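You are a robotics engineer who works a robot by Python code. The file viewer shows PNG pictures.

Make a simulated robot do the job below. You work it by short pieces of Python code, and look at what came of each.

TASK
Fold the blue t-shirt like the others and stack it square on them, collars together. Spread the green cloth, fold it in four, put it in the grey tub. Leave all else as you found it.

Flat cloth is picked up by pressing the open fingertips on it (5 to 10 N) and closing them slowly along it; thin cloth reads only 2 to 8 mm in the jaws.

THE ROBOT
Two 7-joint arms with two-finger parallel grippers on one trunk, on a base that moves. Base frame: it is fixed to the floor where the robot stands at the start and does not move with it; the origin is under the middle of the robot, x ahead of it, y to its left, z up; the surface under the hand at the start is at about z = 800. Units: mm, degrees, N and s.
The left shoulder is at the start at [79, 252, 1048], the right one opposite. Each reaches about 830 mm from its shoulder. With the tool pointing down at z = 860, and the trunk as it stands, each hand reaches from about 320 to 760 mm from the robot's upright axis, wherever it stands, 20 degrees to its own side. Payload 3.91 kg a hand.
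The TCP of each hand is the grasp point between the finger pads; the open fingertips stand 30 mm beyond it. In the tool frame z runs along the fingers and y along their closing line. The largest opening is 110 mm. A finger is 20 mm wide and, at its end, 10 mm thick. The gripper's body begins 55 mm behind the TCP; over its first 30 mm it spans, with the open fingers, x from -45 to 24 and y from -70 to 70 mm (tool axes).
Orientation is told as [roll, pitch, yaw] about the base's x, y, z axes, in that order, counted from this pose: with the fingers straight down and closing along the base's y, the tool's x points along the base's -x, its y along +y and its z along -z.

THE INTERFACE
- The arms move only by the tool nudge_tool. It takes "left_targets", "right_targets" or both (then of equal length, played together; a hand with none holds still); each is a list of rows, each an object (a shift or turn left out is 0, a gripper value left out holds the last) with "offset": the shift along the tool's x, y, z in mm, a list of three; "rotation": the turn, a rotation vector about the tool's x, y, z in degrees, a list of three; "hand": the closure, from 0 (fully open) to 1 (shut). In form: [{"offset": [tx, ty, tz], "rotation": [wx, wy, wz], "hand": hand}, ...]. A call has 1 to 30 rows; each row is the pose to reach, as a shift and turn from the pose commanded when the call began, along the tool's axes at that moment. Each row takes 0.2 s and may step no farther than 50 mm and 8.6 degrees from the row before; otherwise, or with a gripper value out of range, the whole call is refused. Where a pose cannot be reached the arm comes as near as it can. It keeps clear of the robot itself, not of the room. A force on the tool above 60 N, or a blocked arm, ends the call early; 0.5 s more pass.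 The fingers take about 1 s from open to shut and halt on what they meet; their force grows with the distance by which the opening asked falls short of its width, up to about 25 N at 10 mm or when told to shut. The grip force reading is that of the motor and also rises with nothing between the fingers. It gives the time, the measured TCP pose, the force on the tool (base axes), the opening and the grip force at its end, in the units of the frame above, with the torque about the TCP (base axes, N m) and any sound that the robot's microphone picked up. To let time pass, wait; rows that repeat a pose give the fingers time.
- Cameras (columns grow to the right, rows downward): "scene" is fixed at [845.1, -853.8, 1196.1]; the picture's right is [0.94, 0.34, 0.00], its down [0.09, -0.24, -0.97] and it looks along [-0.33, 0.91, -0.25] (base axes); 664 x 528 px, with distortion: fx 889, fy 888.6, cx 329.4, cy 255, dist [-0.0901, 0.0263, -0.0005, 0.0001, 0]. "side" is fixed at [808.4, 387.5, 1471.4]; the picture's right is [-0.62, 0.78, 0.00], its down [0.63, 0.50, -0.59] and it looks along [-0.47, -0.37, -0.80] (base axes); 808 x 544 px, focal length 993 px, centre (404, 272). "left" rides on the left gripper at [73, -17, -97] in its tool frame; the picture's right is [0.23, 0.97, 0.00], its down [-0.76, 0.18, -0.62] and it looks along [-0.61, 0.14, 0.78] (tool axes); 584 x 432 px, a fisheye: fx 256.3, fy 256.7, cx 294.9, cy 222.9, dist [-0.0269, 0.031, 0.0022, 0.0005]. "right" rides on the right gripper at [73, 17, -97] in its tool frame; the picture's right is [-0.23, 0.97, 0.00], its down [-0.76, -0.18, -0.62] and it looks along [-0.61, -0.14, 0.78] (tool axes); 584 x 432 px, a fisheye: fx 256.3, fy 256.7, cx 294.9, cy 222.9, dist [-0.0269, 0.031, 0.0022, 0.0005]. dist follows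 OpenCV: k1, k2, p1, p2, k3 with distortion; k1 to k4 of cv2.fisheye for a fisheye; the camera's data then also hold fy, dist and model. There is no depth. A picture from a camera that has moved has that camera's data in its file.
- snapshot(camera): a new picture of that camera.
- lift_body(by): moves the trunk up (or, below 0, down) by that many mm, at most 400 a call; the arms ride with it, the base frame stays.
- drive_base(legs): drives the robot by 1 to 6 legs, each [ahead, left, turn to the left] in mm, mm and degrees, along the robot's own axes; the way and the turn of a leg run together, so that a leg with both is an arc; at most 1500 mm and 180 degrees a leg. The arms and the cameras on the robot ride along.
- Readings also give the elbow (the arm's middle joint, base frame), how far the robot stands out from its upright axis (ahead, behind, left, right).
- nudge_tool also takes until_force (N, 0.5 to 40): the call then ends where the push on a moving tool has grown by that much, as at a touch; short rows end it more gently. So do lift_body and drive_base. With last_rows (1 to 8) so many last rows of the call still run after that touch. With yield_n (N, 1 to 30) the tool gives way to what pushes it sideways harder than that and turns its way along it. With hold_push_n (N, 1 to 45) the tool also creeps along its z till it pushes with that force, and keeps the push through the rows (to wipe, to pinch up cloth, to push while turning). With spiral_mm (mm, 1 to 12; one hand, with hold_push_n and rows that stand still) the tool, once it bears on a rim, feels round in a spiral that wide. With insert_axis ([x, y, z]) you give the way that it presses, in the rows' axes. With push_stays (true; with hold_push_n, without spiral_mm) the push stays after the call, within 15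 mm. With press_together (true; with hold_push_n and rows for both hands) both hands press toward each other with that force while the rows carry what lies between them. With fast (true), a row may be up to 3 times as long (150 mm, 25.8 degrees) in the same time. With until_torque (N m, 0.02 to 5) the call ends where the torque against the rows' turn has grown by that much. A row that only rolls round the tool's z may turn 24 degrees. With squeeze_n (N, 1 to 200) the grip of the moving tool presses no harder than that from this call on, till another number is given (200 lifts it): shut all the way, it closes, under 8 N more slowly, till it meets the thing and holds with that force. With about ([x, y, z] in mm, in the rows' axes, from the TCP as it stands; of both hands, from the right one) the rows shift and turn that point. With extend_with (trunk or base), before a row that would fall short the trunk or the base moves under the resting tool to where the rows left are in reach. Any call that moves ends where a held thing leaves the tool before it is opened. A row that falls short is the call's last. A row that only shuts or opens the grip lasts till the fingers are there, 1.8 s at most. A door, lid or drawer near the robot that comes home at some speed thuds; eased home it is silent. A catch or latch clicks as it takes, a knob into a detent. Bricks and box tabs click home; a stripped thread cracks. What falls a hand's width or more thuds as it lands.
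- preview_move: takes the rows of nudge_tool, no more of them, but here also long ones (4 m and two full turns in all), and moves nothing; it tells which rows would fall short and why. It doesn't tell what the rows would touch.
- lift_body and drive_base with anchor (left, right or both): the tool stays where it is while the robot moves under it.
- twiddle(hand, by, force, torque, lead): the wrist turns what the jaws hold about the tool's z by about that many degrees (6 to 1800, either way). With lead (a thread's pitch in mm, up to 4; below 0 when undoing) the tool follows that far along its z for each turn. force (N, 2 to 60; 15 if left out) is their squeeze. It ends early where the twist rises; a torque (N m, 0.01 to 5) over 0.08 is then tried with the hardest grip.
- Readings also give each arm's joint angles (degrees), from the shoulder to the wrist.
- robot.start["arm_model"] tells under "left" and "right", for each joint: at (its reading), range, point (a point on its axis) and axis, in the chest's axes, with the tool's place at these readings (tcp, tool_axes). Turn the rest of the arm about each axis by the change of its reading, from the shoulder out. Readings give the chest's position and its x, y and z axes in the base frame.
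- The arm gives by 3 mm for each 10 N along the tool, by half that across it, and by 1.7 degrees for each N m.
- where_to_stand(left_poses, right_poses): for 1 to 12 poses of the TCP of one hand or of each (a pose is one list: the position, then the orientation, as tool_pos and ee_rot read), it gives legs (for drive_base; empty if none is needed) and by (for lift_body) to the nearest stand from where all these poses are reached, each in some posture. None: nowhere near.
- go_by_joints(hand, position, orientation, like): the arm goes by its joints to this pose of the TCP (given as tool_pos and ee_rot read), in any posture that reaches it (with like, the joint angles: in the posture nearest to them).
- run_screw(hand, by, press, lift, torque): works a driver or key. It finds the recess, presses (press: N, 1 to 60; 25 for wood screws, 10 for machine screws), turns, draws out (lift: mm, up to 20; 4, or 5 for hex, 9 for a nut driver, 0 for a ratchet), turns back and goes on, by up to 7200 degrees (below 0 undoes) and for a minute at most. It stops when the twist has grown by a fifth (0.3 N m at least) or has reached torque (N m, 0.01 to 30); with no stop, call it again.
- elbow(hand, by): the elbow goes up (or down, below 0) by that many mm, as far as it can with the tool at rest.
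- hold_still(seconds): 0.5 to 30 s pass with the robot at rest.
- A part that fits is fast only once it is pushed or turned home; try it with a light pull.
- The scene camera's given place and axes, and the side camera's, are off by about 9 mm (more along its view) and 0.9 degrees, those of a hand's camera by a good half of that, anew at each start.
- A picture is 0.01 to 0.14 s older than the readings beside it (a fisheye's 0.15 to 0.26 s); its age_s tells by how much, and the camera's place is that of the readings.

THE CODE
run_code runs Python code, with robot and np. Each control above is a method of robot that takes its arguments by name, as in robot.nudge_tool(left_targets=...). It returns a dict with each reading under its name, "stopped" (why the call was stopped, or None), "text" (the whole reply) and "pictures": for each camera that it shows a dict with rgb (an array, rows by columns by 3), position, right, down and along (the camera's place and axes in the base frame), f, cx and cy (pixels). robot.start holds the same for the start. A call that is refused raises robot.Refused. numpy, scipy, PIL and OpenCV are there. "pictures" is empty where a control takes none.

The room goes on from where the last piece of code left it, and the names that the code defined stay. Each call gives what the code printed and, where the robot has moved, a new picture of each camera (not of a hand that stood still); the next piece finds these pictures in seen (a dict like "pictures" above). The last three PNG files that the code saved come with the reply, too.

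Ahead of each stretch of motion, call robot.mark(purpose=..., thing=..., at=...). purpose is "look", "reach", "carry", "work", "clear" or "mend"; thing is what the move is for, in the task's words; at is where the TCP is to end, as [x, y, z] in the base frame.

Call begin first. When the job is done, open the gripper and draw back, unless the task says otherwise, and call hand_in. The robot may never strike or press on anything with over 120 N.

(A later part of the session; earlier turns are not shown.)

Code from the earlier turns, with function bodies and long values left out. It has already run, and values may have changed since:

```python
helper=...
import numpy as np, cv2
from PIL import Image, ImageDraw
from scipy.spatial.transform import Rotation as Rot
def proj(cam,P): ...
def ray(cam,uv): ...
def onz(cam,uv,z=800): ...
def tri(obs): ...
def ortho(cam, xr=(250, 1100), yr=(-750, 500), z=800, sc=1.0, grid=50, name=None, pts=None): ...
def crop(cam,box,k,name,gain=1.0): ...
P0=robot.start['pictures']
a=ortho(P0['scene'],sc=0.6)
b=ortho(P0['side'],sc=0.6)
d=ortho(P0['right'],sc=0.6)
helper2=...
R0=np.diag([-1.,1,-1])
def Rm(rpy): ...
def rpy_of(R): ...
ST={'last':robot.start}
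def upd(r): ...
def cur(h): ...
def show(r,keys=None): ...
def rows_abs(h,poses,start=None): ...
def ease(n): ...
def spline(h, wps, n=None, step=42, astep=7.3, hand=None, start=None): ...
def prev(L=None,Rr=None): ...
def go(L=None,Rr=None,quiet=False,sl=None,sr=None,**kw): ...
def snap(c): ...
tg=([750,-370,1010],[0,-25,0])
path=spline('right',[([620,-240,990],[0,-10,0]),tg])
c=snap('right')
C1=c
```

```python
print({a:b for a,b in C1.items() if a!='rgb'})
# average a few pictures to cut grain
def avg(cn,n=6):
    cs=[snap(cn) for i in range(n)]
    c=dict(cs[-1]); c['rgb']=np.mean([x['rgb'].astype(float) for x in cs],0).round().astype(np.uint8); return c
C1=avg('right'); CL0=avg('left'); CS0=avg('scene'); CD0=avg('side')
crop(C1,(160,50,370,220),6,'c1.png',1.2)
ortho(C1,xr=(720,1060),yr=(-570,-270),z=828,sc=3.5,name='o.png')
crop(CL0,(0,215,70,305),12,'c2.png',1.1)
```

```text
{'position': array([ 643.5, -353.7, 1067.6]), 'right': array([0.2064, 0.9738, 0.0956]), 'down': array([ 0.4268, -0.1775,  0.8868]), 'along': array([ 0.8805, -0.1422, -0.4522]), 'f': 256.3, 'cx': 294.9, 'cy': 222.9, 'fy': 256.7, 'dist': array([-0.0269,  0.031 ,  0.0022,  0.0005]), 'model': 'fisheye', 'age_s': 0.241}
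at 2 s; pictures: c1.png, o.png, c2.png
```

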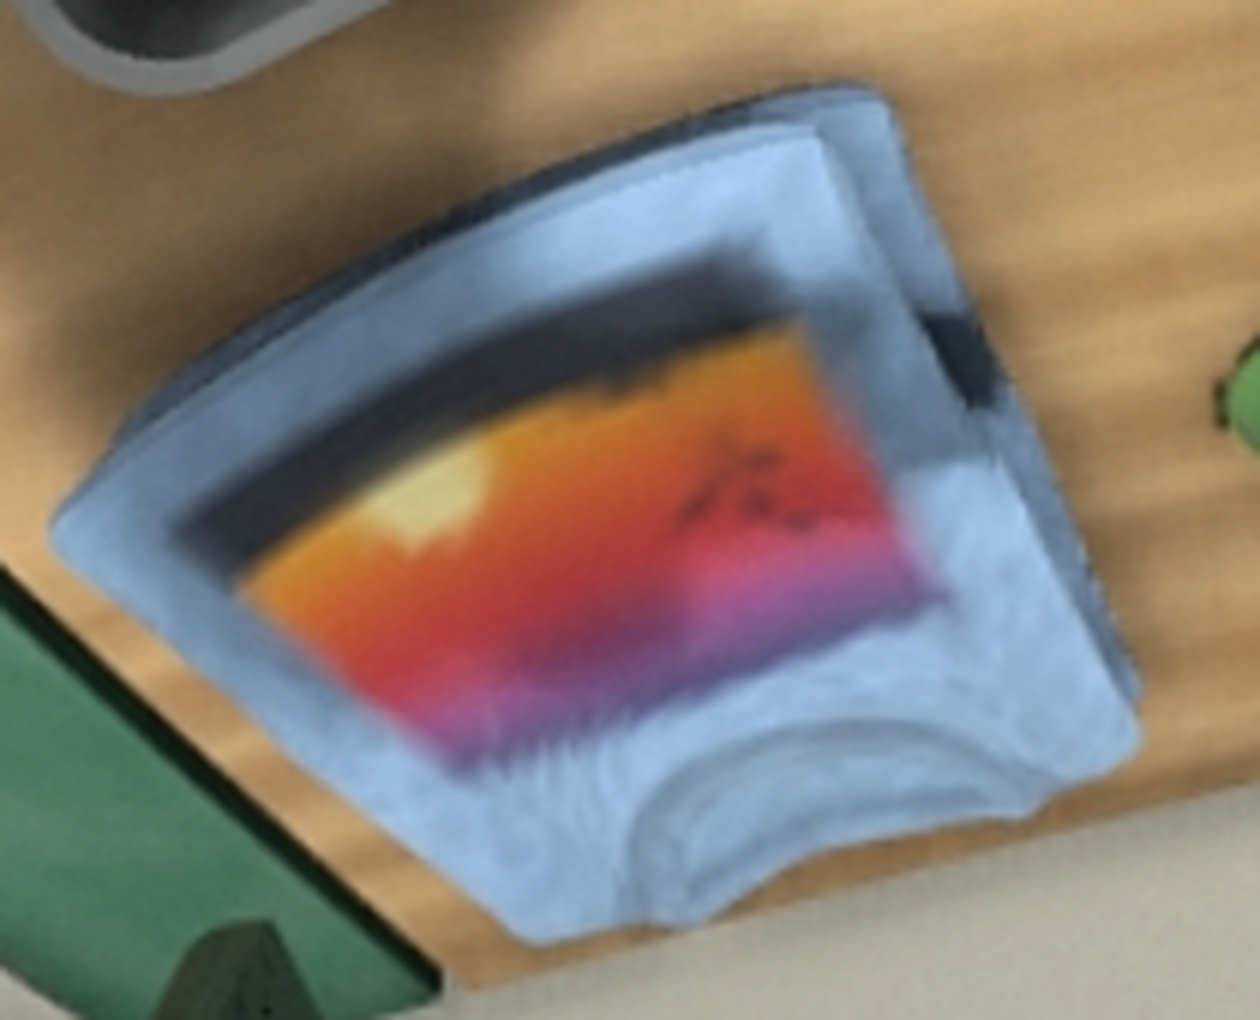

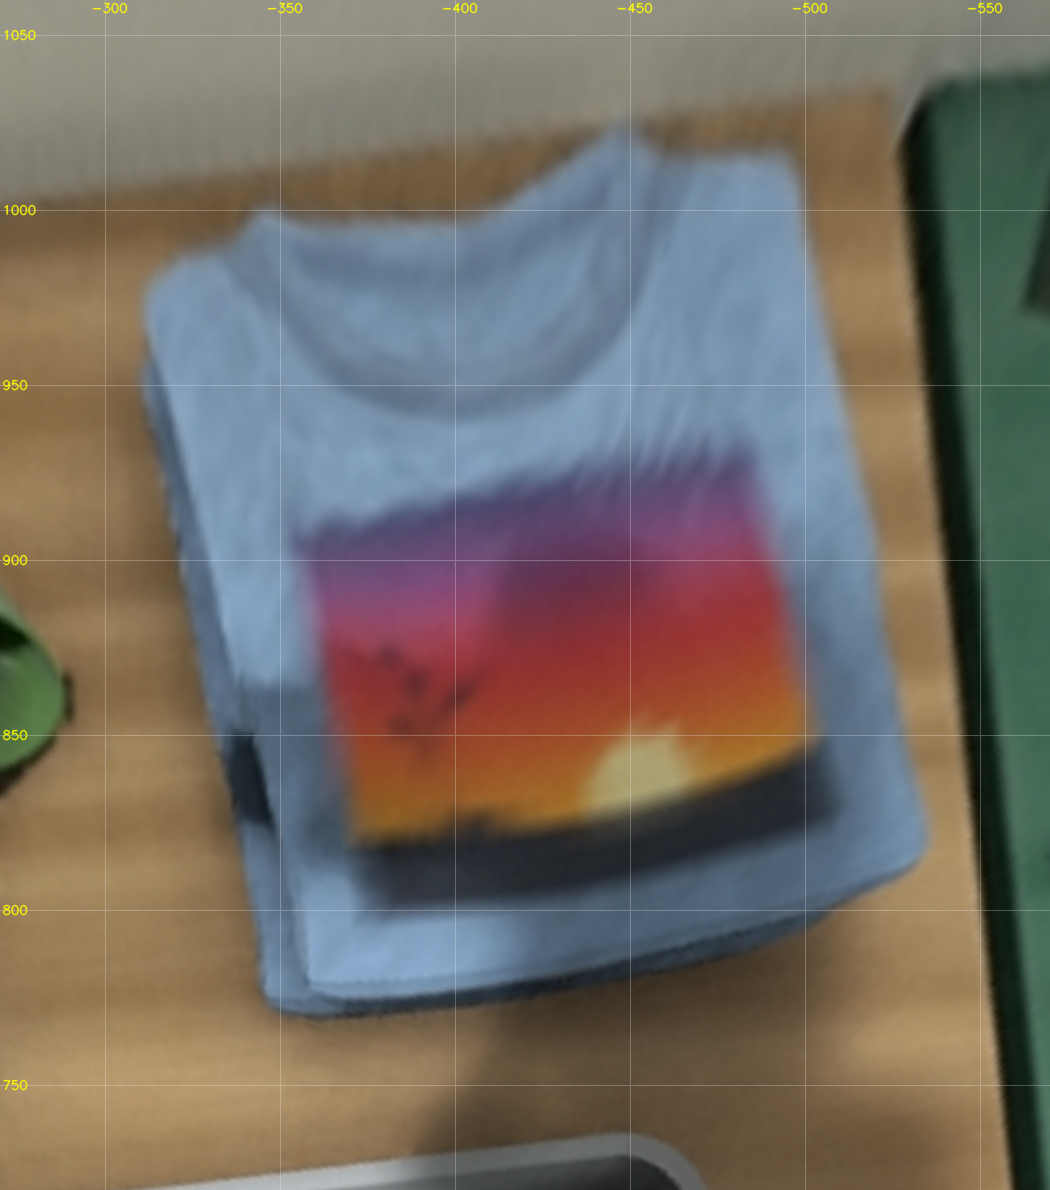

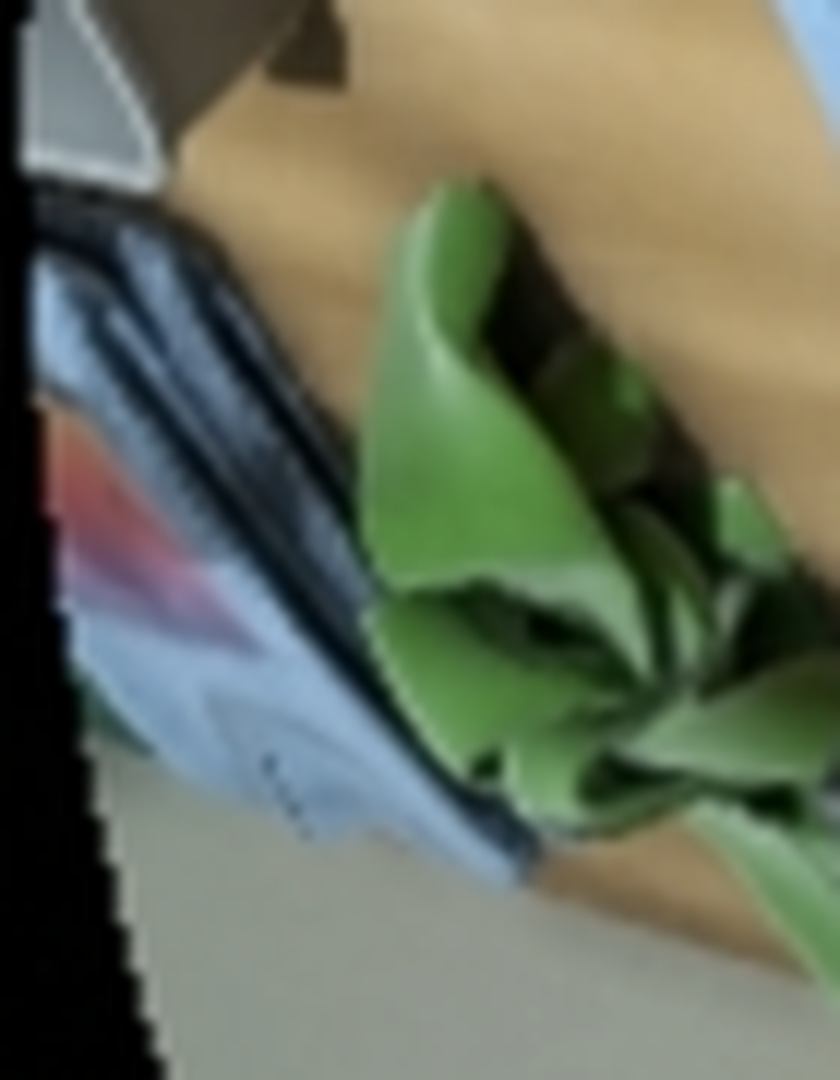

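```python
crop(CS0,(470,300,664,470),7,'c1.png',1.0)
crop(CS0,(230,290,500,450),5,'c2.png',1.0)
crop(CL0,(200,170,320,300),8,'c3.png',1.1)
```

```text
at 2 s; pictures: c1.png, c2.png, c3.png
```

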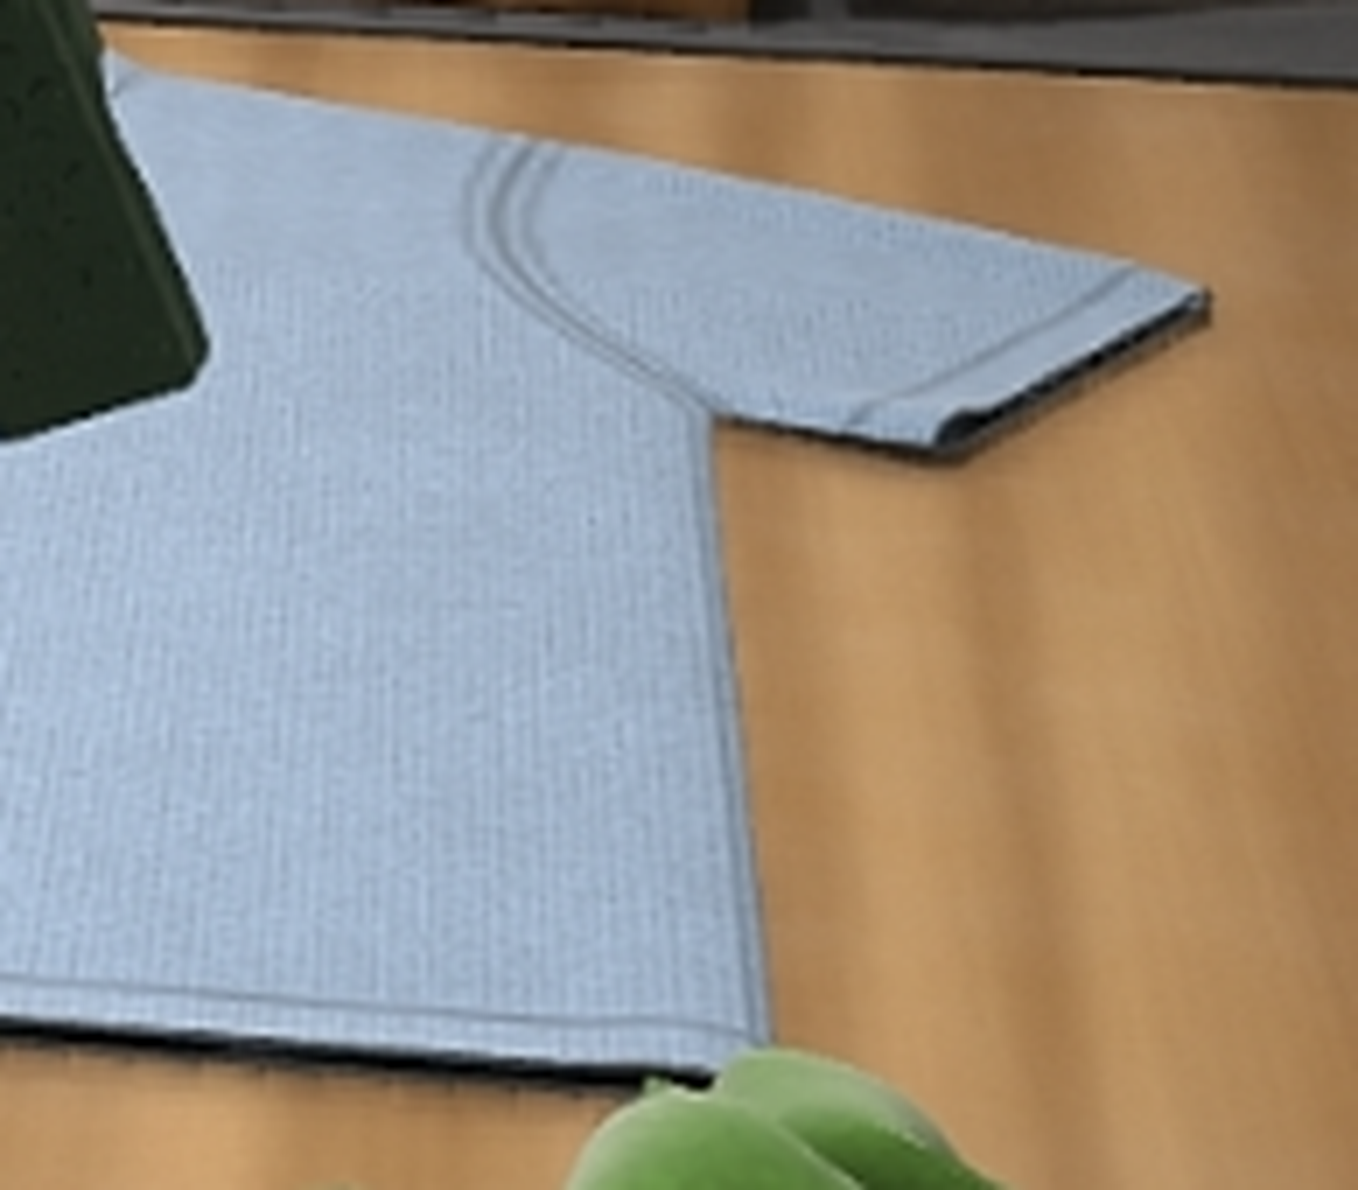

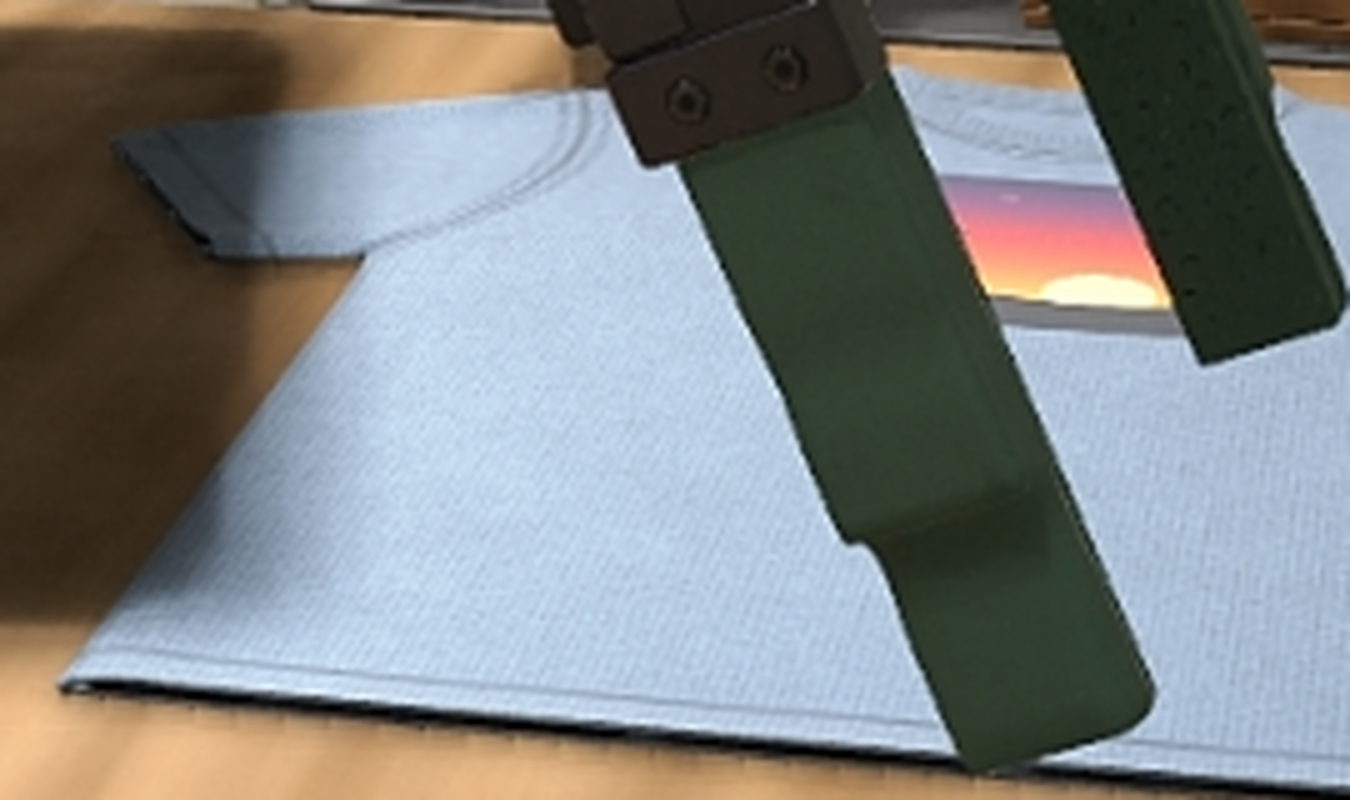

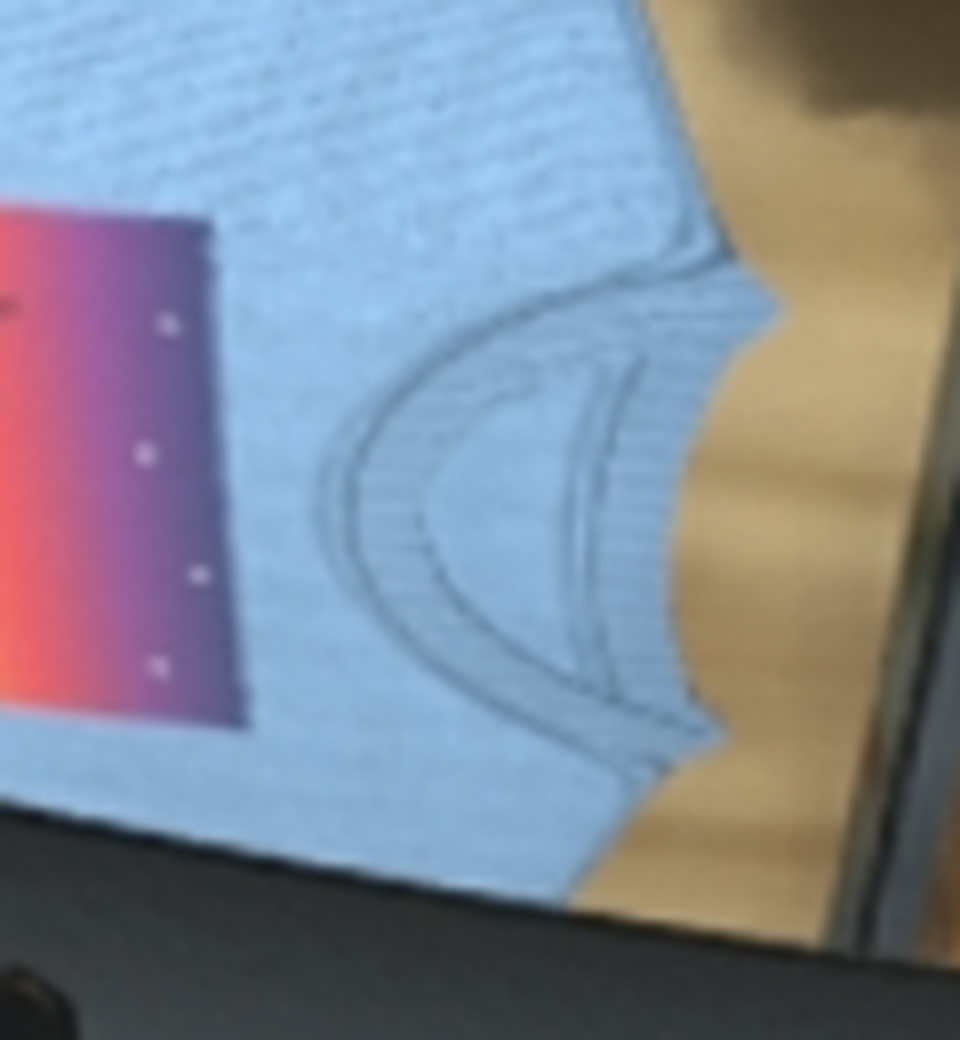

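```python
for x in [750,800,850,900,950,1000]:
    for pit in [0,-30]:
        t=robot.preview_move(right_targets=rows_abs('right',[([x,-250,835],[0,pit,0])]))['text']
        w=robot.where_to_stand(right_poses=[[x,-250,835,0,pit,0]])['text'].replace('\n',' ')
        print(x,pit,t,'|',w)
crop(CD0,(400,0,808,300),3,'c1.png',1.8)
crop(P0['scene'],(0,150,200,528),3,'c2.png',1.8)
```

```text
750 0 right hand would fall short: row 1 (row 1: the arm is stretched; short by 74.0 mm and 9.0 degrees; no clear posture reaches the last pose from here; it does with the base 100.0 mm ahead and 0.0 to the left; it does with the tool turned by [0.0, -30.0, 0.0] degrees about the base axes; with extend_with the robot looks for a place from which the rows are in reach) | legs: [[150.0, 0.0, 0.0]] by: 0.0
750 -30 every row is in reach | legs: [[75.0, 0.0, 0.0]] by: 0.0
800 0 right hand would fall short: row 1 (row 1: the arm is stretched; short by 144.0 mm and 17.0 degrees; no clear posture reaches the last pose from here; it does with the base 200.0 mm ahead and 0.0 to the left; with extend_with the robot looks for a place from which the rows are in reach) | legs: [[150.0, 0.0, 0.0], [0.0, 0.0, 15.0]] by: 0.0
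800 -30 every row is in reach | legs: [[150.0, 0.0, 0.0]] by: 0.0
850 0 right hand would fall short: row 1 (row 1: the arm is stretched; short by 184.0 mm and 20.0 degrees; no clear posture reaches the last pose from here; it does with the base 200.0 mm ahead and 0.0 to the left; with extend_with the robot looks for a place from which the rows are in reach) | legs: [[150.0, 0.0, 0.0], [0.0, 0.0, 30.0]] by: 0.0
850 -30 right hand would fall short: row 1 (row 1: the arm is stretched; short by 94.0 mm and 2.0 degrees; no clear posture reaches the last pose from here; it does with the base 100.0 mm ahead and 0.0 to the left; with extend_with the robot looks for a place from which the rows are in reach) | legs: [[150.0, -75.0, 0.0]] by: -100.0
900 0 right hand would fall short: row 1 (row 1: the arm is stretched; short by 218.0 mm and 21.0 degrees; no clear posture reaches the last pose from here; it does with the base 300.0 mm ahead and 0.0 to the left; with extend_with the robot looks for a place from which the rows are in reach) | legs: [[225.0, -150.0, 0.0], [0.0, 0.0, 15.0]] by: 0.0
900 -30 right hand would fall short: row 1 (row 1: the arm is stretched; short by 174.0 mm and 3.0 degrees; no clear posture reaches the last pose from here; it does with the base 200.0 mm ahead and 0.0 to the left; with extend_with the robot looks for a place from which the rows are in reach) | legs: [[150.0, 0.0, 0.0], [0.0, 0.0, 15.0]] by: 0.0
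950 0 right hand would fall short: row 1 (row 1: the arm is stretched; short by 256.0 mm and 22.0 degrees; no clear posture reaches the last pose from here; it does with the base 300.0 mm ahead and 0.0 to the left; with extend_with the robot looks for a place from which the rows are in reach) | legs: [[150.0, -300.0, 0.0], [0.0, 0.0, 60.0]] by: 0.0
950 -30 right hand would fall short: row 1 (row 1: the arm is stretched; short by 230.0 mm and 4.0 degrees; no clear posture reaches the last pose from here; it does with the base 200.0 mm ahead and 0.0 to the left; with extend_with the robot looks for a place from which the rows are in reach) | legs: [[225.0, -150.0, 0.0], [0.0, 0.0, 15.0]] by: 0.0
1000 0 right hand would fall short: row 1 (row 1: the arm is stretched; short by 294.0 mm and 22.0 degrees; no clear posture reaches the last pose from here; it does with the base 450.0 mm ahead and 0.0 to the left; with extend_with the robot looks for a place from which the rows are in reach) | legs: [[150.0, -300.0, 0.0], [0.0, 0.0, 60.0]] by: 0.0
1000 -30 right hand would fall short: row 1 (row 1: the arm is stretched; short by 278.0 mm and 5.0 degrees; no clear posture reaches the last pose from here; it does with the base 300.0 mm ahead and 0.0 to the left; with extend_with the robot looks for a place from which the rows are in reach) | legs: [[225.0, -150.0, 0.0], [0.0, 0.0, 15.0]] by: 0.0
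at 2 s; pictures: scene, side, c1.png, c2.png
```

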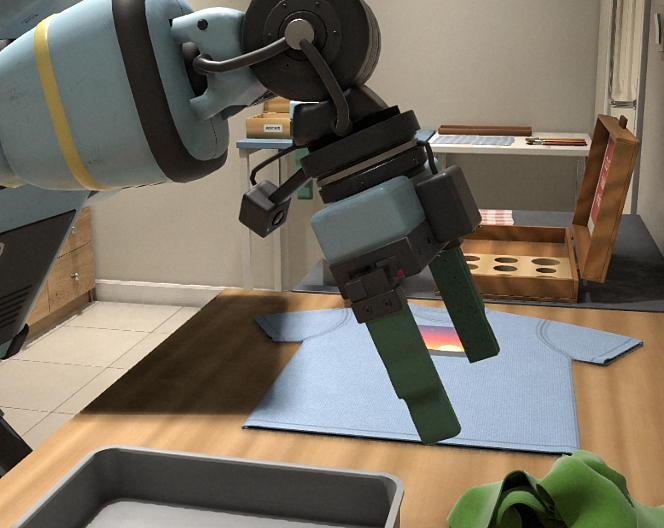

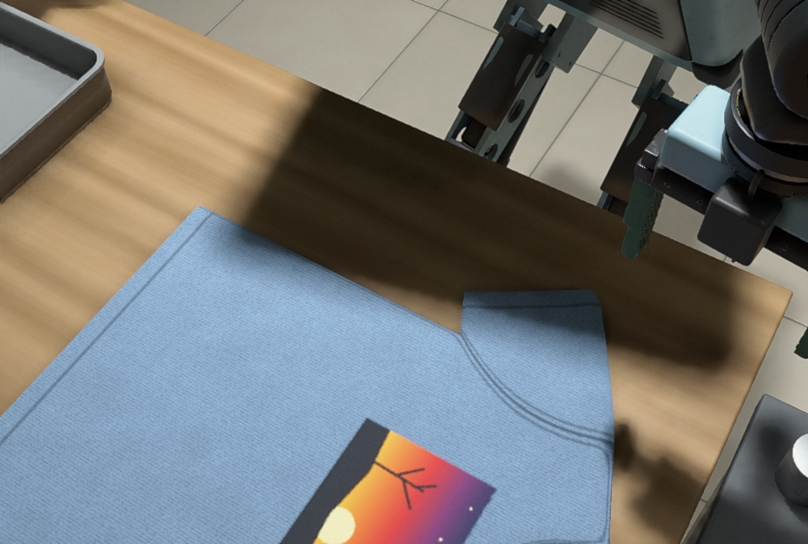

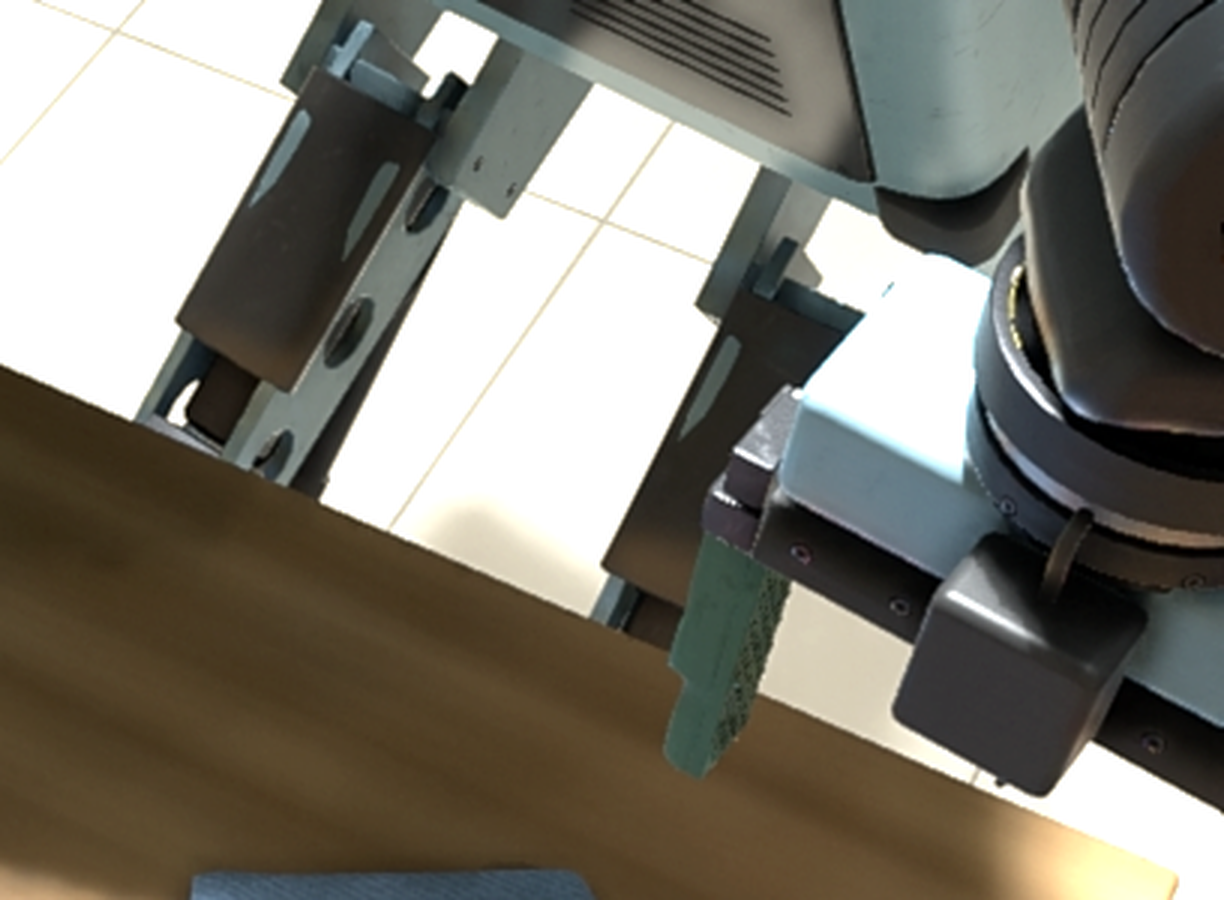

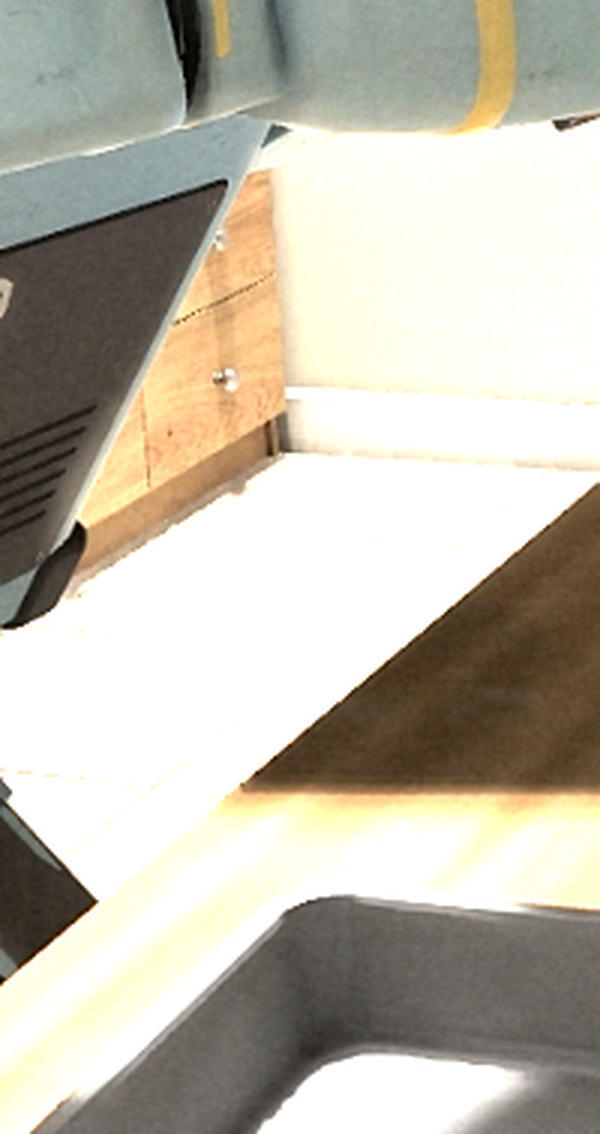

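```python
print('belly',tri([(CD0,(692,63)),(CS0,(22,328))]))
print('belly2',tri([(CD0,(738,55)),(CS0,(27,325))]))
for uv in [(0,410),(30,450)]:
    D=ray(CS0,uv);p=CS0['position']
    for y in [100,140]: print(uv,y,p+D*(y-p[1])/D[1])
for uv in [(602,188),(647,92),(459,107),(497,130),(545,42)]:
    D=ray(CD0,uv);p=CD0['position']
    for y in [-140,-70,70,140]: print(uv,y,(p+D*(y-p[1])/D[1]).round())
print('table edge side',[onz(CD0,uv).round() for uv in [(128,0),(320,85),(600,208),(792,292),(682,540)]])
print('table edge scene',[onz(CS0,uv).round() for uv in [(0,478),(80,413),(222,293),(660,311)]])
print('far edge',[onz(C1,uv).round() for uv in [(236,215),(360,183),(572,136)]])
print('right edge',[onz(C1,uv).round() for uv in [(62,48),(150,135),(234,213)]])
```

```text
belly (array([ 11.05730391, 134.67257324, 771.10473351]), [np.float64(3.487755159548444), np.float64(3.487755159548427)])
belly2 (array([-16.1361931 , 169.8883532 , 769.19283575]), [np.float64(13.728441463277857), np.float64(13.728441463277813)])
(0, 410) 100 [-12.71755132 100.         649.11208586]
(0, 410) 140 [-48.69228612 140.         626.17277304]
(30, 450) 100 [ 34.89399384 100.         592.9629345 ]
(30, 450) 140 [  0.91596884 140.         567.66886591]
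(602, 188) -140 [-522. -140.  -89.]
(602, 188) -70 [-345.  -70.  118.]
(602, 188) 70 [  8.  70. 532.]
(602, 188) 140 [184. 140. 739.]
(647, 92) -140 [-634. -140.   99.]
(647, 92) -70 [-442.  -70.  281.]
(647, 92) 70 [-60.  70. 645.]
(647, 92) 140 [132. 140. 827.]
(459, 107) -140 [  28. -140.  560.]
(459, 107) -70 [131. -70. 681.]
(459, 107) 70 [338.  70. 923.]
(459, 107) 140 [ 442.  140. 1044.]
(497, 130) -140 [ -74. -140.  437.]
(497, 130) -70 [ 43. -70. 575.]
(497, 130) 70 [277.  70. 849.]
(497, 130) 140 [394. 140. 986.]
(545, 42) -140 [-180. -140.  530.]
(545, 42) -70 [-49. -70. 655.]
(545, 42) 70 [213.  70. 905.]
(545, 42) 140 [ 345.  140. 1030.]
table edge side [array([ 321., -370.,  800.]), array([ 293., -126.,  800.]), array([257., 171., 800.]), array([236., 344., 800.]), array([482., 377., 800.])]
table edge scene [array([ 323., -283.,  800.]), array([ 309., -138.,  800.]), array([257., 300., 800.]), array([886., 431., 800.])]
far edge [array([1080., -548.,  800.]), array([1050., -287.,  800.]), array([984., 260., 800.])]
right edge [array([ 647., -593.,  800.]), array([ 817., -574.,  800.]), array([1070., -549.,  800.])]
at 2 s; pictures: none, as the robot has not moved
```

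```python
CR0=P0['right']
def sheet(items,name,r=14,k=7,cols=7):
    tiles=[]
    for lab,cam,uv in items:
        M=np.array([[k,0,-(uv[0]-r)*k],[0,k,-(uv[1]-r)*k]],float)
        t=cv2.warpAffine(np.ascontiguousarray(cam['rgb']),M,(2*r*k,2*r*k),flags=cv2.INTER_CUBIC)
        g=200/max(60,np.percentile(t,95)); t=np.clip(t*g,0,255).astype(np.uint8)
        cv2.drawMarker(t,(r*k,r*k),(255,0,0),cv2.MARKER_CROSS,12,1)
        cv2.putText(t,lab,(2,12),0,0.45,(255,255,0),1,cv2.LINE_AA); tiles.append(t)
    while len(tiles)%cols: tiles.append(np.zeros_like(tiles[0]))
    Image.fromarray(np.vstack([np.hstack(tiles[i:i+cols]) for i in range(0,len(tiles),cols)])).save(name)
cams={'S':P0['scene'],'D':CD0,'L':CL0,'R':CR0,'R1':C1}
obs={
 'hemN':{'S':(242,427),'D':(201,206.5),'L':(36,135.5),'R':(330.5,72)},
 'hemF':{'S':(580,451),'R1':(504.5,76)},
 'pitN':{'S':(302.5,341),'D':(461,335),'L':(160,124)},
 'slNi':{'S':(272,341),'D':(464,292),'L':(146,99)},
 'slNo':{'S':(252.5,317.5),'D':(598,290),'L':(216,47)},
 'prNB':{'S':(380,351),'D':(367,418),'R':(532,122)},
 'prNT':{'S':(393,324),'D':(497,489),'L':(226,197)},
 'prFB':{'S':(486,358),'R':(520,203),'L':(170,254)},
 'prFT':{'S':(489.5,329),'L':(230.5,260.5),'R':(565,187)},
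 'slFi':{'S':(605,363.5),'R':(506.5,262)},
 'slFo':{'S':(643,341),'R':(532,265)},
 'colN':{'S':(408,304),'L':(297.5,207.5)},
 'colF':{'S':(490,308),'L':(290,261.5)},
}
sheet([(k+' '+c,cams[c],uv) for k,o in obs.items() for c,uv in o.items()],'s.png')
```

```text
at 2 s; pictures: s.png
```

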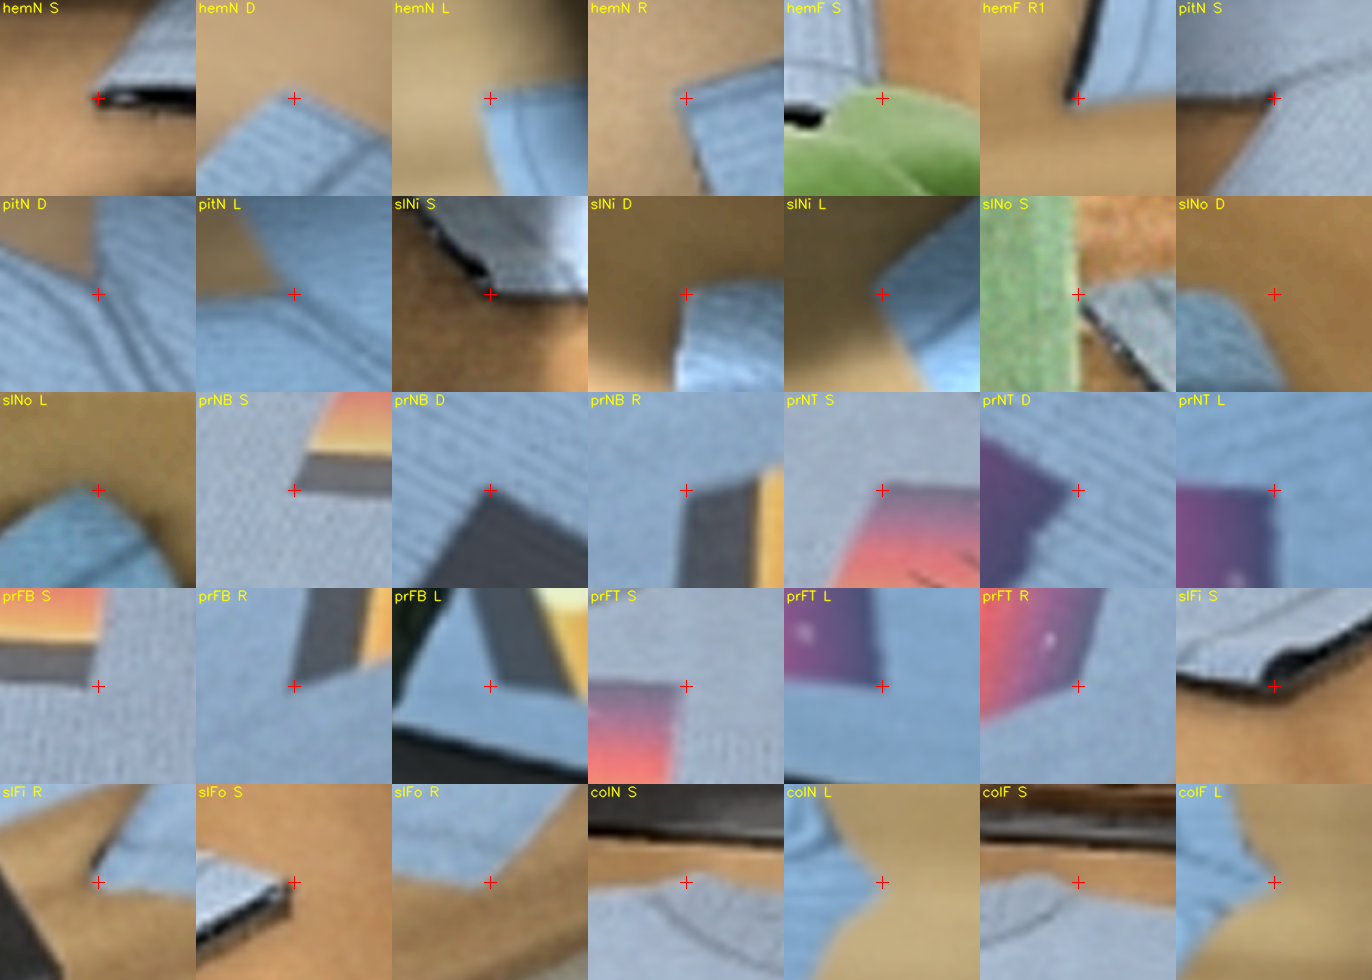

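```python
from scipy.optimize import least_squares
obs={
 'hemN':{'S':(241.3,426.8),'D':(199.5,205.3),'L':(34.7,134.5),'R':(329,71.3)},
 'hemF':{'S':(580,453),'R1':(503.5,76.8)},
 'pitN':{'S':(302.5,341),'D':(460.5,333.3),'L':(158.5,123.3)},
 'slNi':{'S':(272.3,341),'D':(463.5,291.3),'L':(145,98.5)},
 'slNo':{'S':(252.5,317.5),'D':(593,289),'L':(214.5,45.5)},
 'prNB':{'S':(379.5,350.8),'D':(366.5,417.5),'R':(531.8,121.8)},
 'prNT':{'S':(392.3,323),'D':(495.8,488.5),'L':(225.8,196.7)},
 'prFB':{'S':(484.5,358.2),'R':(519.5,203),'L':(171,254)},
 'prFT':{'S':(488.5,328.7),'L':(230.5,260.7),'R':(565,186.7)},
 'slFi':{'S':(604,363.5),'R':(505.5,262)},
 'slFo':{'S':(642,341),'R':(531,266)},
 'colN':{'S':(409,303),'L':(297.5,207.8)},
 'colF':{'S':(485,306.5),'L':(290,261.5)},
}
def toolpt(r,h,p): return np.array(r[h+'_tool_pos'])+Rm(r[h+'_ee_rot'])@np.array(p,float)
s0=robot.start; s1=ST['last']
tips=[('S',toolpt(s0,'right',[0,-63,30]),(240.5,362.5),cams['S']),('S',toolpt(s0,'right',[0,55,30]),(294.5,320.5),cams['S']),
      ('S',toolpt(s0,'left',[0,-63,30]),(334.5,185),cams['S']),
      ('S',toolpt(s1,'right',[0,-63,30]),(442,439),CS0),('S',toolpt(s1,'right',[0,55,30]),(484,358),CS0),
      ('D',toolpt(s0,'right',[0,60,30]),(144,167),P0['side']),('D',toolpt(s0,'left',[0,-60,30]),(633,252),P0['side'])]
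for c,P,uv,cm in tips: print(c,proj(cams[c],P).round(1),uv)
sheet([(c,cm,uv) for c,P,uv,cm in tips],'s.png',r=24,k=5,cols=4)
def adj(cam,d):
    c=dict(cam); A=np.array([cam['right'],cam['down'],cam['along']],float).T
    c['position']=np.asarray(cam['position'])+A@d[:3]
    B=A@Rot.from_rotvec(np.radians(d[3:6])).as_matrix()
    c['right'],c['down'],c['along']=B[:,0],B[:,1],B[:,2]
    return c
names=list(obs); ck={'S':0,'D':1,'L':2,'R':3,'R1':3}
X0=np.array([tri([(cams[c],uv) for c,uv in obs[n].items()])[0] for n in names])
def res(x):
    D=x[:24].reshape(4,6); zt=x[24]; X=x[25:].reshape(-1,3); out=[]
    cc={c:adj(cams[c],D[ck[c]]) for c in cams}
    for n,P in zip(names,X):
        for c,uv in obs[n].items(): out+=list((proj(cc[c],P)-uv)/(1.0 if n[:2]=='pr' else 1.6))
        out.append((P[2]-zt-(2 if n[:2]=='pr' else 0))/1.2)
    for c,P,uv,cm in tips: out+=list((proj(cc[c],P)-uv)/5)
    for i in range(4):
        k=1 if i<2 else 0.65
        out+=list(D[i,:3]/(6*k))+list(D[i,3:]/(0.55*k))
    out.append((zt-803)/5)
    return np.array(out)
sol=least_squares(res,np.concatenate([np.zeros(24),[803],X0.ravel()]))
DC=sol.x[:24].reshape(4,6); print(DC.round(2),sol.x[24],sol.cost)
KP=dict(zip(names,sol.x[25:].reshape(-1,3)))
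for n in names: print(n,KP[n].round(1))
CAL={'scene':DC[0],'side':DC[1],'left':DC[2],'right':DC[3]}
def cal(name,c): return adj(c,CAL[name])
```

```text
S [247.  364.6] (240.5, 362.5)
S [298.3 322.5] (294.5, 320.5)
S [305.4 195.9] (334.5, 185)
S [451.9 443.2] (442, 439)
S [490.9 364.5] (484, 358)
D [136.9 174. ] (144, 167)
D [634.1 249.5] (633, 252)
[[ 6.86  5.25 -3.91  0.39 -0.33  0.31]
 [-1.26 -0.85 -3.17 -0.37 -0.13 -0.03]
 [-0.37 -3.45  0.19  0.23  0.16 -0.23]
 [-4.01 -5.29 -3.74  0.37 -0.   -0.25]] 801.5539016634025 36.0808842477455
hemN [ 481.8 -105.7  800.9]
hemF [814.2 -64.8 802.4]
pitN [445.9 153.9 801.1]
slNi [412.7 132.6 802.1]
slNo [344.  215.5 801.7]
prNB [552.4 144.4 803.3]
prNT [537.9 254.1 803. ]
prFB [680.6 160.4 803.2]
prFT [666.3 270.1 803.5]
slFi [821.1 188.9 801.7]
slFo [863.6 283.9 802. ]
colN [534.4 354.7 801.5]
colF [643.7 369.1 801.7]
at 2 s; pictures: s.png
```

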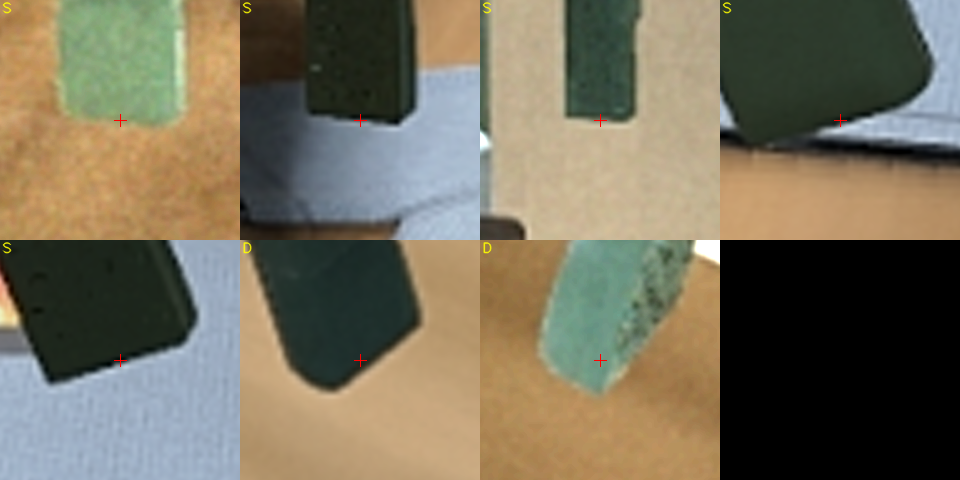

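```python
tips[2]=('S',toolpt(s0,'left',[0,55,30]),(334.5,185),cams['S'])
tips[5]=('D',toolpt(s0,'right',[0,60,30]),(142.5,165),P0['side']); tips[6]=('D',toolpt(s0,'left',[0,-60,30]),(631,251.5),P0['side'])
sol=least_squares(res,sol.x); DC=sol.x[:24].reshape(4,6); print(DC.round(2),sol.x[24],sol.cost)
KP=dict(zip(names,sol.x[25:].reshape(-1,3)))
CAL={'scene':DC[0],'side':DC[1],'left':DC[2],'right':DC[3]}
O=(KP['hemN']+KP['hemF'])/2; top=(KP['colN']+KP['colF'])/2
es=(top-O); es[2]=0; es/=np.linalg.norm(es); ew=np.array([es[1],-es[0],0]); TH=np.degrees(np.arctan2(ew[1],ew[0]))
print('O',O,'angle',TH)
for n in names: d=KP[n]-O; print(n,KP[n].round(1),'w,s',round(d@ew,1),round(d@es,1))
helper3=r'''
AM=robot.start['arm_model']
def chest_of(r): return np.array(r['chest position'],float),np.array(r['chest axes'],float).T
def fk(h,q,chest):
    m=AM[h]; R=np.eye(3); t=np.zeros(3); pts=[]; axs=[]
    for i in range(7):
        a=np.array(m['axis'][i]); a=a/np.linalg.norm(a); p=np.array(m['point'][i])
        pts.append(R@p+t); axs.append(R@a)
        Ri=Rot.from_rotvec(a*np.radians(q[i]-m['at'][i])).as_matrix()
        t=R@(p-Ri@p)+t; R=R@Ri
    cp,cR=chest
    return cR@(R@np.array(m['tcp'])+t)+cp, cR@R@np.array(m['tool_axes']).T, np.array(pts)@cR.T+cp, np.array(axs)@cR.T
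def ik(h,p,R,chest,q0,it=60,center=0.0):
    R=np.asarray(R,float)
    if R.shape==(3,): R=Rm(R)
    q=np.array(q0,float); rg=np.array(AM[h]['range']); lo=rg[:,0]+3; hi=rg[:,1]-3
    for k in range(it):
        P,Q,pts,axs=fk(h,q,chest)
        e=np.concatenate([np.asarray(p)-P,200*Rot.from_matrix(R@Q.T).as_rotvec()])
        if np.linalg.norm(e)<0.3: break
        J=np.vstack([np.cross(axs,P-pts).T,200*axs.T])
        n=np.linalg.norm(e); e2=e*min(1,60/n)
        W=np.ones(7)
        for _ in range(2):
            Jw=J*W
            dq=np.degrees(W*(Jw.T@np.linalg.solve(Jw@Jw.T+15**2*np.eye(6),e2)))
            W=np.where(((q>=hi)&(dq>0))|((q<=lo)&(dq<0)),0,W)
        q=np.clip(q+dq,lo,hi)
    P,Q,pts,axs=fk(h,q,chest)
    return q,np.linalg.norm(np.asarray(p)-P),np.degrees(Rot.from_matrix(R@Q.T).magnitude()),pts
def chest_at(x,y,hd,r=None):
    r=r or ST['last']; cp,cR=chest_of(r); bx,by,bh=r['robot x, y, heading']
    Z=Rot.from_euler('z',hd-bh,degrees=True).as_matrix()
    return Z@(cp-np.array([bx,by,0]))+np.array([x,y,0]),Z@cR
def track(h,poses,chest,q0,verbose=True):
    q=np.array(q0,float)
    for ps in poses:
        q,e,a,pts=ik(h,ps[0],ps[1],chest,q)
        if verbose: print(h,np.round(ps[0]),'q',q.round(),'err',round(e,1),round(a,1),'elbow',pts[3].round(),'wrist',pts[5].round())
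    return q
'''
open('helper3.py','w').write(helper3); exec(helper3)
r=ST['last']; P,Q,pts,_=fk('right',r['right_joint angles'],chest_of(r)); print(P,rpy_of(Q),pts[3])
def SH(w,s,z): p=O+w*ew+s*es; p[2]=z; return p
ch=chest_at(130,50,7)
for h,s_,yaw in [('left',392,-90),('right',16,90),('left',392,90),('right',16,-90)]:
    print(h,yaw)
    y=TH+yaw
    track(h,[(SH(0,s_,950),[0,0,TH+yaw/2]),(SH(92,s_,832),[0,0,y]),(SH(-80,s_,1005),[0,0,y]),(SH(-92,s_,832),[0,0,y]),(SH(80,s_,1005),[0,0,y])],ch,s0[h+'_joint angles'])
```

```text
[[ 5.49  5.82 -3.17  0.51 -0.09  0.42]
 [-1.1  -0.19 -5.42 -0.44 -0.12  0.08]
 [ 0.7  -1.02  0.85  0.11  0.18 -0.19]
 [-2.43 -3.79 -3.8   0.33 -0.   -0.13]] 802.8932860127992 13.60429329343605
O [649.65945454 -83.85523259 802.8865765 ] angle 7.311824234854819
hemN [ 483.5 -104.   802.2] w,s -167.3 1.2
hemF [815.8 -63.7 803.6] w,s 167.3 -1.2
pitN [448.4 156.  802.5] w,s -169.1 263.6
slNi [415.1 134.8 803.6] w,s -204.8 246.7
slNo [346.8 217.8 803.2] w,s -262.0 337.7
prNB [554.6 146.2 804.6] w,s -65.0 240.3
prNT [540.5 256.  804.5] w,s -65.0 351.0
prFB [683.1 161.9 804.4] w,s 64.5 239.5
prFT [669.2 271.9 804.8] w,s 64.6 350.4
slFi [823.7 189.9 803. ] w,s 207.5 249.3
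slFo [866.7 285.  803.3] w,s 262.2 338.3
colN [537.5 356.8 802.9] w,s -55.2 451.3
colF [646.9 371.1 803.1] w,s 55.2 451.6
[ 749.25016255 -370.25830027 1009.81072194] [-1.04727652e-02 -2.49390644e+01 -7.12859177e-02] [ 371.5552218  -402.79308391 1107.04100443]
left -90
left [600. 305. 950.] q [ 142.   43.  -98.  106.  -76.   91. -162.] err 0.0 0.0 elbow [ 403.  542. 1129.] wrist [ 600.  305. 1140.]
left [691. 317. 832.] q [ 167.   22. -144.  105.  -83.   18. -169.] err 145.1 46.3 elbow [ 407.  445. 1250.] wrist [ 614.  285. 1087.]
left [ 520.  295. 1005.] q [ 126.   42.  -64.  127.  -74.  112. -169.] err 36.7 13.5 elbow [ 417.  540. 1075.] wrist [ 485.  263. 1192.]
left [509. 293. 832.] q [ 164.   29. -144.  136.  -96.   47. -169.] err 19.5 10.3 elbow [ 401.  483. 1225.] wrist [ 468.  272. 1010.]
left [ 679.  315. 1005.] q [  99.   37.  -35.   99. -103.  112. -169.] err 58.3 55.8 elbow [413. 527. 956.] wrist [ 620.  400. 1146.]
right 90
right [648. -68. 950.] q [132.  41. -85. 106.  99. -98.  21.] err 0.0 0.0 elbow [ 532. -350. 1092.] wrist [ 648.  -68. 1140.]
right [739. -56. 832.] q [120.  32. -90.  84.  88. -88. -38.] err 0.0 0.0 elbow [ 555. -304. 1034.] wrist [ 739.  -56. 1022.]
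right [ 568.  -78. 1005.] q [ 137.   45.  -79.  119.  109. -103.  -12.] err 0.1 0.0 elbow [ 514. -372. 1116.] wrist [ 568.  -78. 1195.]
right [556. -80. 832.] q [120.  48. -91. 128.  86. -88. -10.] err 0.0 0.0 elbow [ 513. -385. 1033.] wrist [ 556.  -80. 1022.]
right [ 727.  -58. 1005.] q [ 135.   31.  -84.   81.   99. -104.  -38.] err 0.0 0.0 elbow [ 550. -298. 1116.] wrist [ 727.  -58. 1195.]
left 90
left [600. 305. 950.] q [ 146.   42. -104.  106.  -73.   87.  -73.] err 0.0 0.0 elbow [ 399.  539. 1146.] wrist [ 600.  305. 1140.]
left [691. 317. 832.] q [ 134.   32. -111.   85.  -79.   76.  -40.] err 0.0 0.0 elbow [ 450.  496. 1093.] wrist [ 691.  317. 1022.]
left [ 520.  295. 1005.] q [ 157.   47. -103.  120.  -64.   90.  -20.] err 0.1 0.0 elbow [ 357.  556. 1182.] wrist [ 520.  295. 1195.]
left [509. 293. 832.] q [ 141.   47. -116.  129.  -88.   73.  -11.] err 0.0 0.0 elbow [ 386.  562. 1111.] wrist [ 509.  293. 1022.]
left [ 679.  315. 1005.] q [ 149.   32. -106.   82.  -68.   92.  -42.] err 0.0 0.0 elbow [ 427.  492. 1173.] wrist [ 679.  315. 1195.]
right -90
right [648. -68. 950.] q [135.  41. -89. 106. 101. -95. 111.] err 0.0 0.0 elbow [ 529. -351. 1105.] wrist [ 648.  -68. 1140.]
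right [739. -56. 832.] q [124.  32. -97.  84.  92. -84. 142.] err 0.0 0.0 elbow [ 556. -303. 1052.] wrist [ 739.  -56. 1022.]
right [ 568.  -78. 1005.] q [143.  45. -86. 119. 111. -99. 166.] err 0.1 0.0 elbow [ 506. -375. 1137.] wrist [ 568.  -78. 1195.]
right [556. -80. 832.] q [106.  47. -76. 128.  82. -98. 169.] err 0.1 0.1 elbow [ 508. -382.  982.] wrist [ 557.  -80. 1022.]
right [ 727.  -58. 1005.] q [ 127.   29.  -70.   81.   90. -112.  143.] err 0.0 0.0 elbow [ 559. -290. 1080.] wrist [ 727.  -58. 1195.]
at 2 s; pictures: none, as the robot has not moved
```

```python
Y=TH+90
def pose(p,o): return [float(v) for v in list(p)+list(o)]
Lp=[pose(SH(w,392,z),[0,0,Y]) for w,z in [(94,832),(-70,1005),(-94,832),(70,1005),(115,850)]]
Rp=[pose(SH(w,16,z),[0,0,Y]) for w,z in [(94,832),(-70,1005),(-94,832),(70,1005),(115,850)]]
print(robot.where_to_stand(left_poses=Lp,right_poses=Rp)['text'])
for y in [300,150,0,-150,-300,-450]:
    print(y,robot.where_to_stand(left_poses=[[800,y+200,860,0,-20,0]],right_poses=[[800,y-200,860,0,-20,0]])['text'].replace('\n',' '))
print(robot.where_to_stand(left_poses=[[980,-340,1050,0,-50,0]],right_poses=[[1000,-470,1050,0,-50,0]])['text'])
```

```text
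legs: [[225.0, 0.0, 0.0], [0.0, 0.0, 15.0]]
by: 100.0
300 legs: [[225.0, 0.0, 0.0]] by: 100.0
150 legs: [[225.0, 0.0, 0.0]] by: 100.0
0 legs: [[150.0, 0.0, 0.0]] by: 0.0
-150 legs: [[150.0, -150.0, 0.0]] by: 0.0
-300 legs: [[225.0, -150.0, 0.0]] by: 0.0
-450 legs: [[225.0, -225.0, 0.0]] by: 0.0
legs: None
by: None
at 2 s; pictures: scene, side
```

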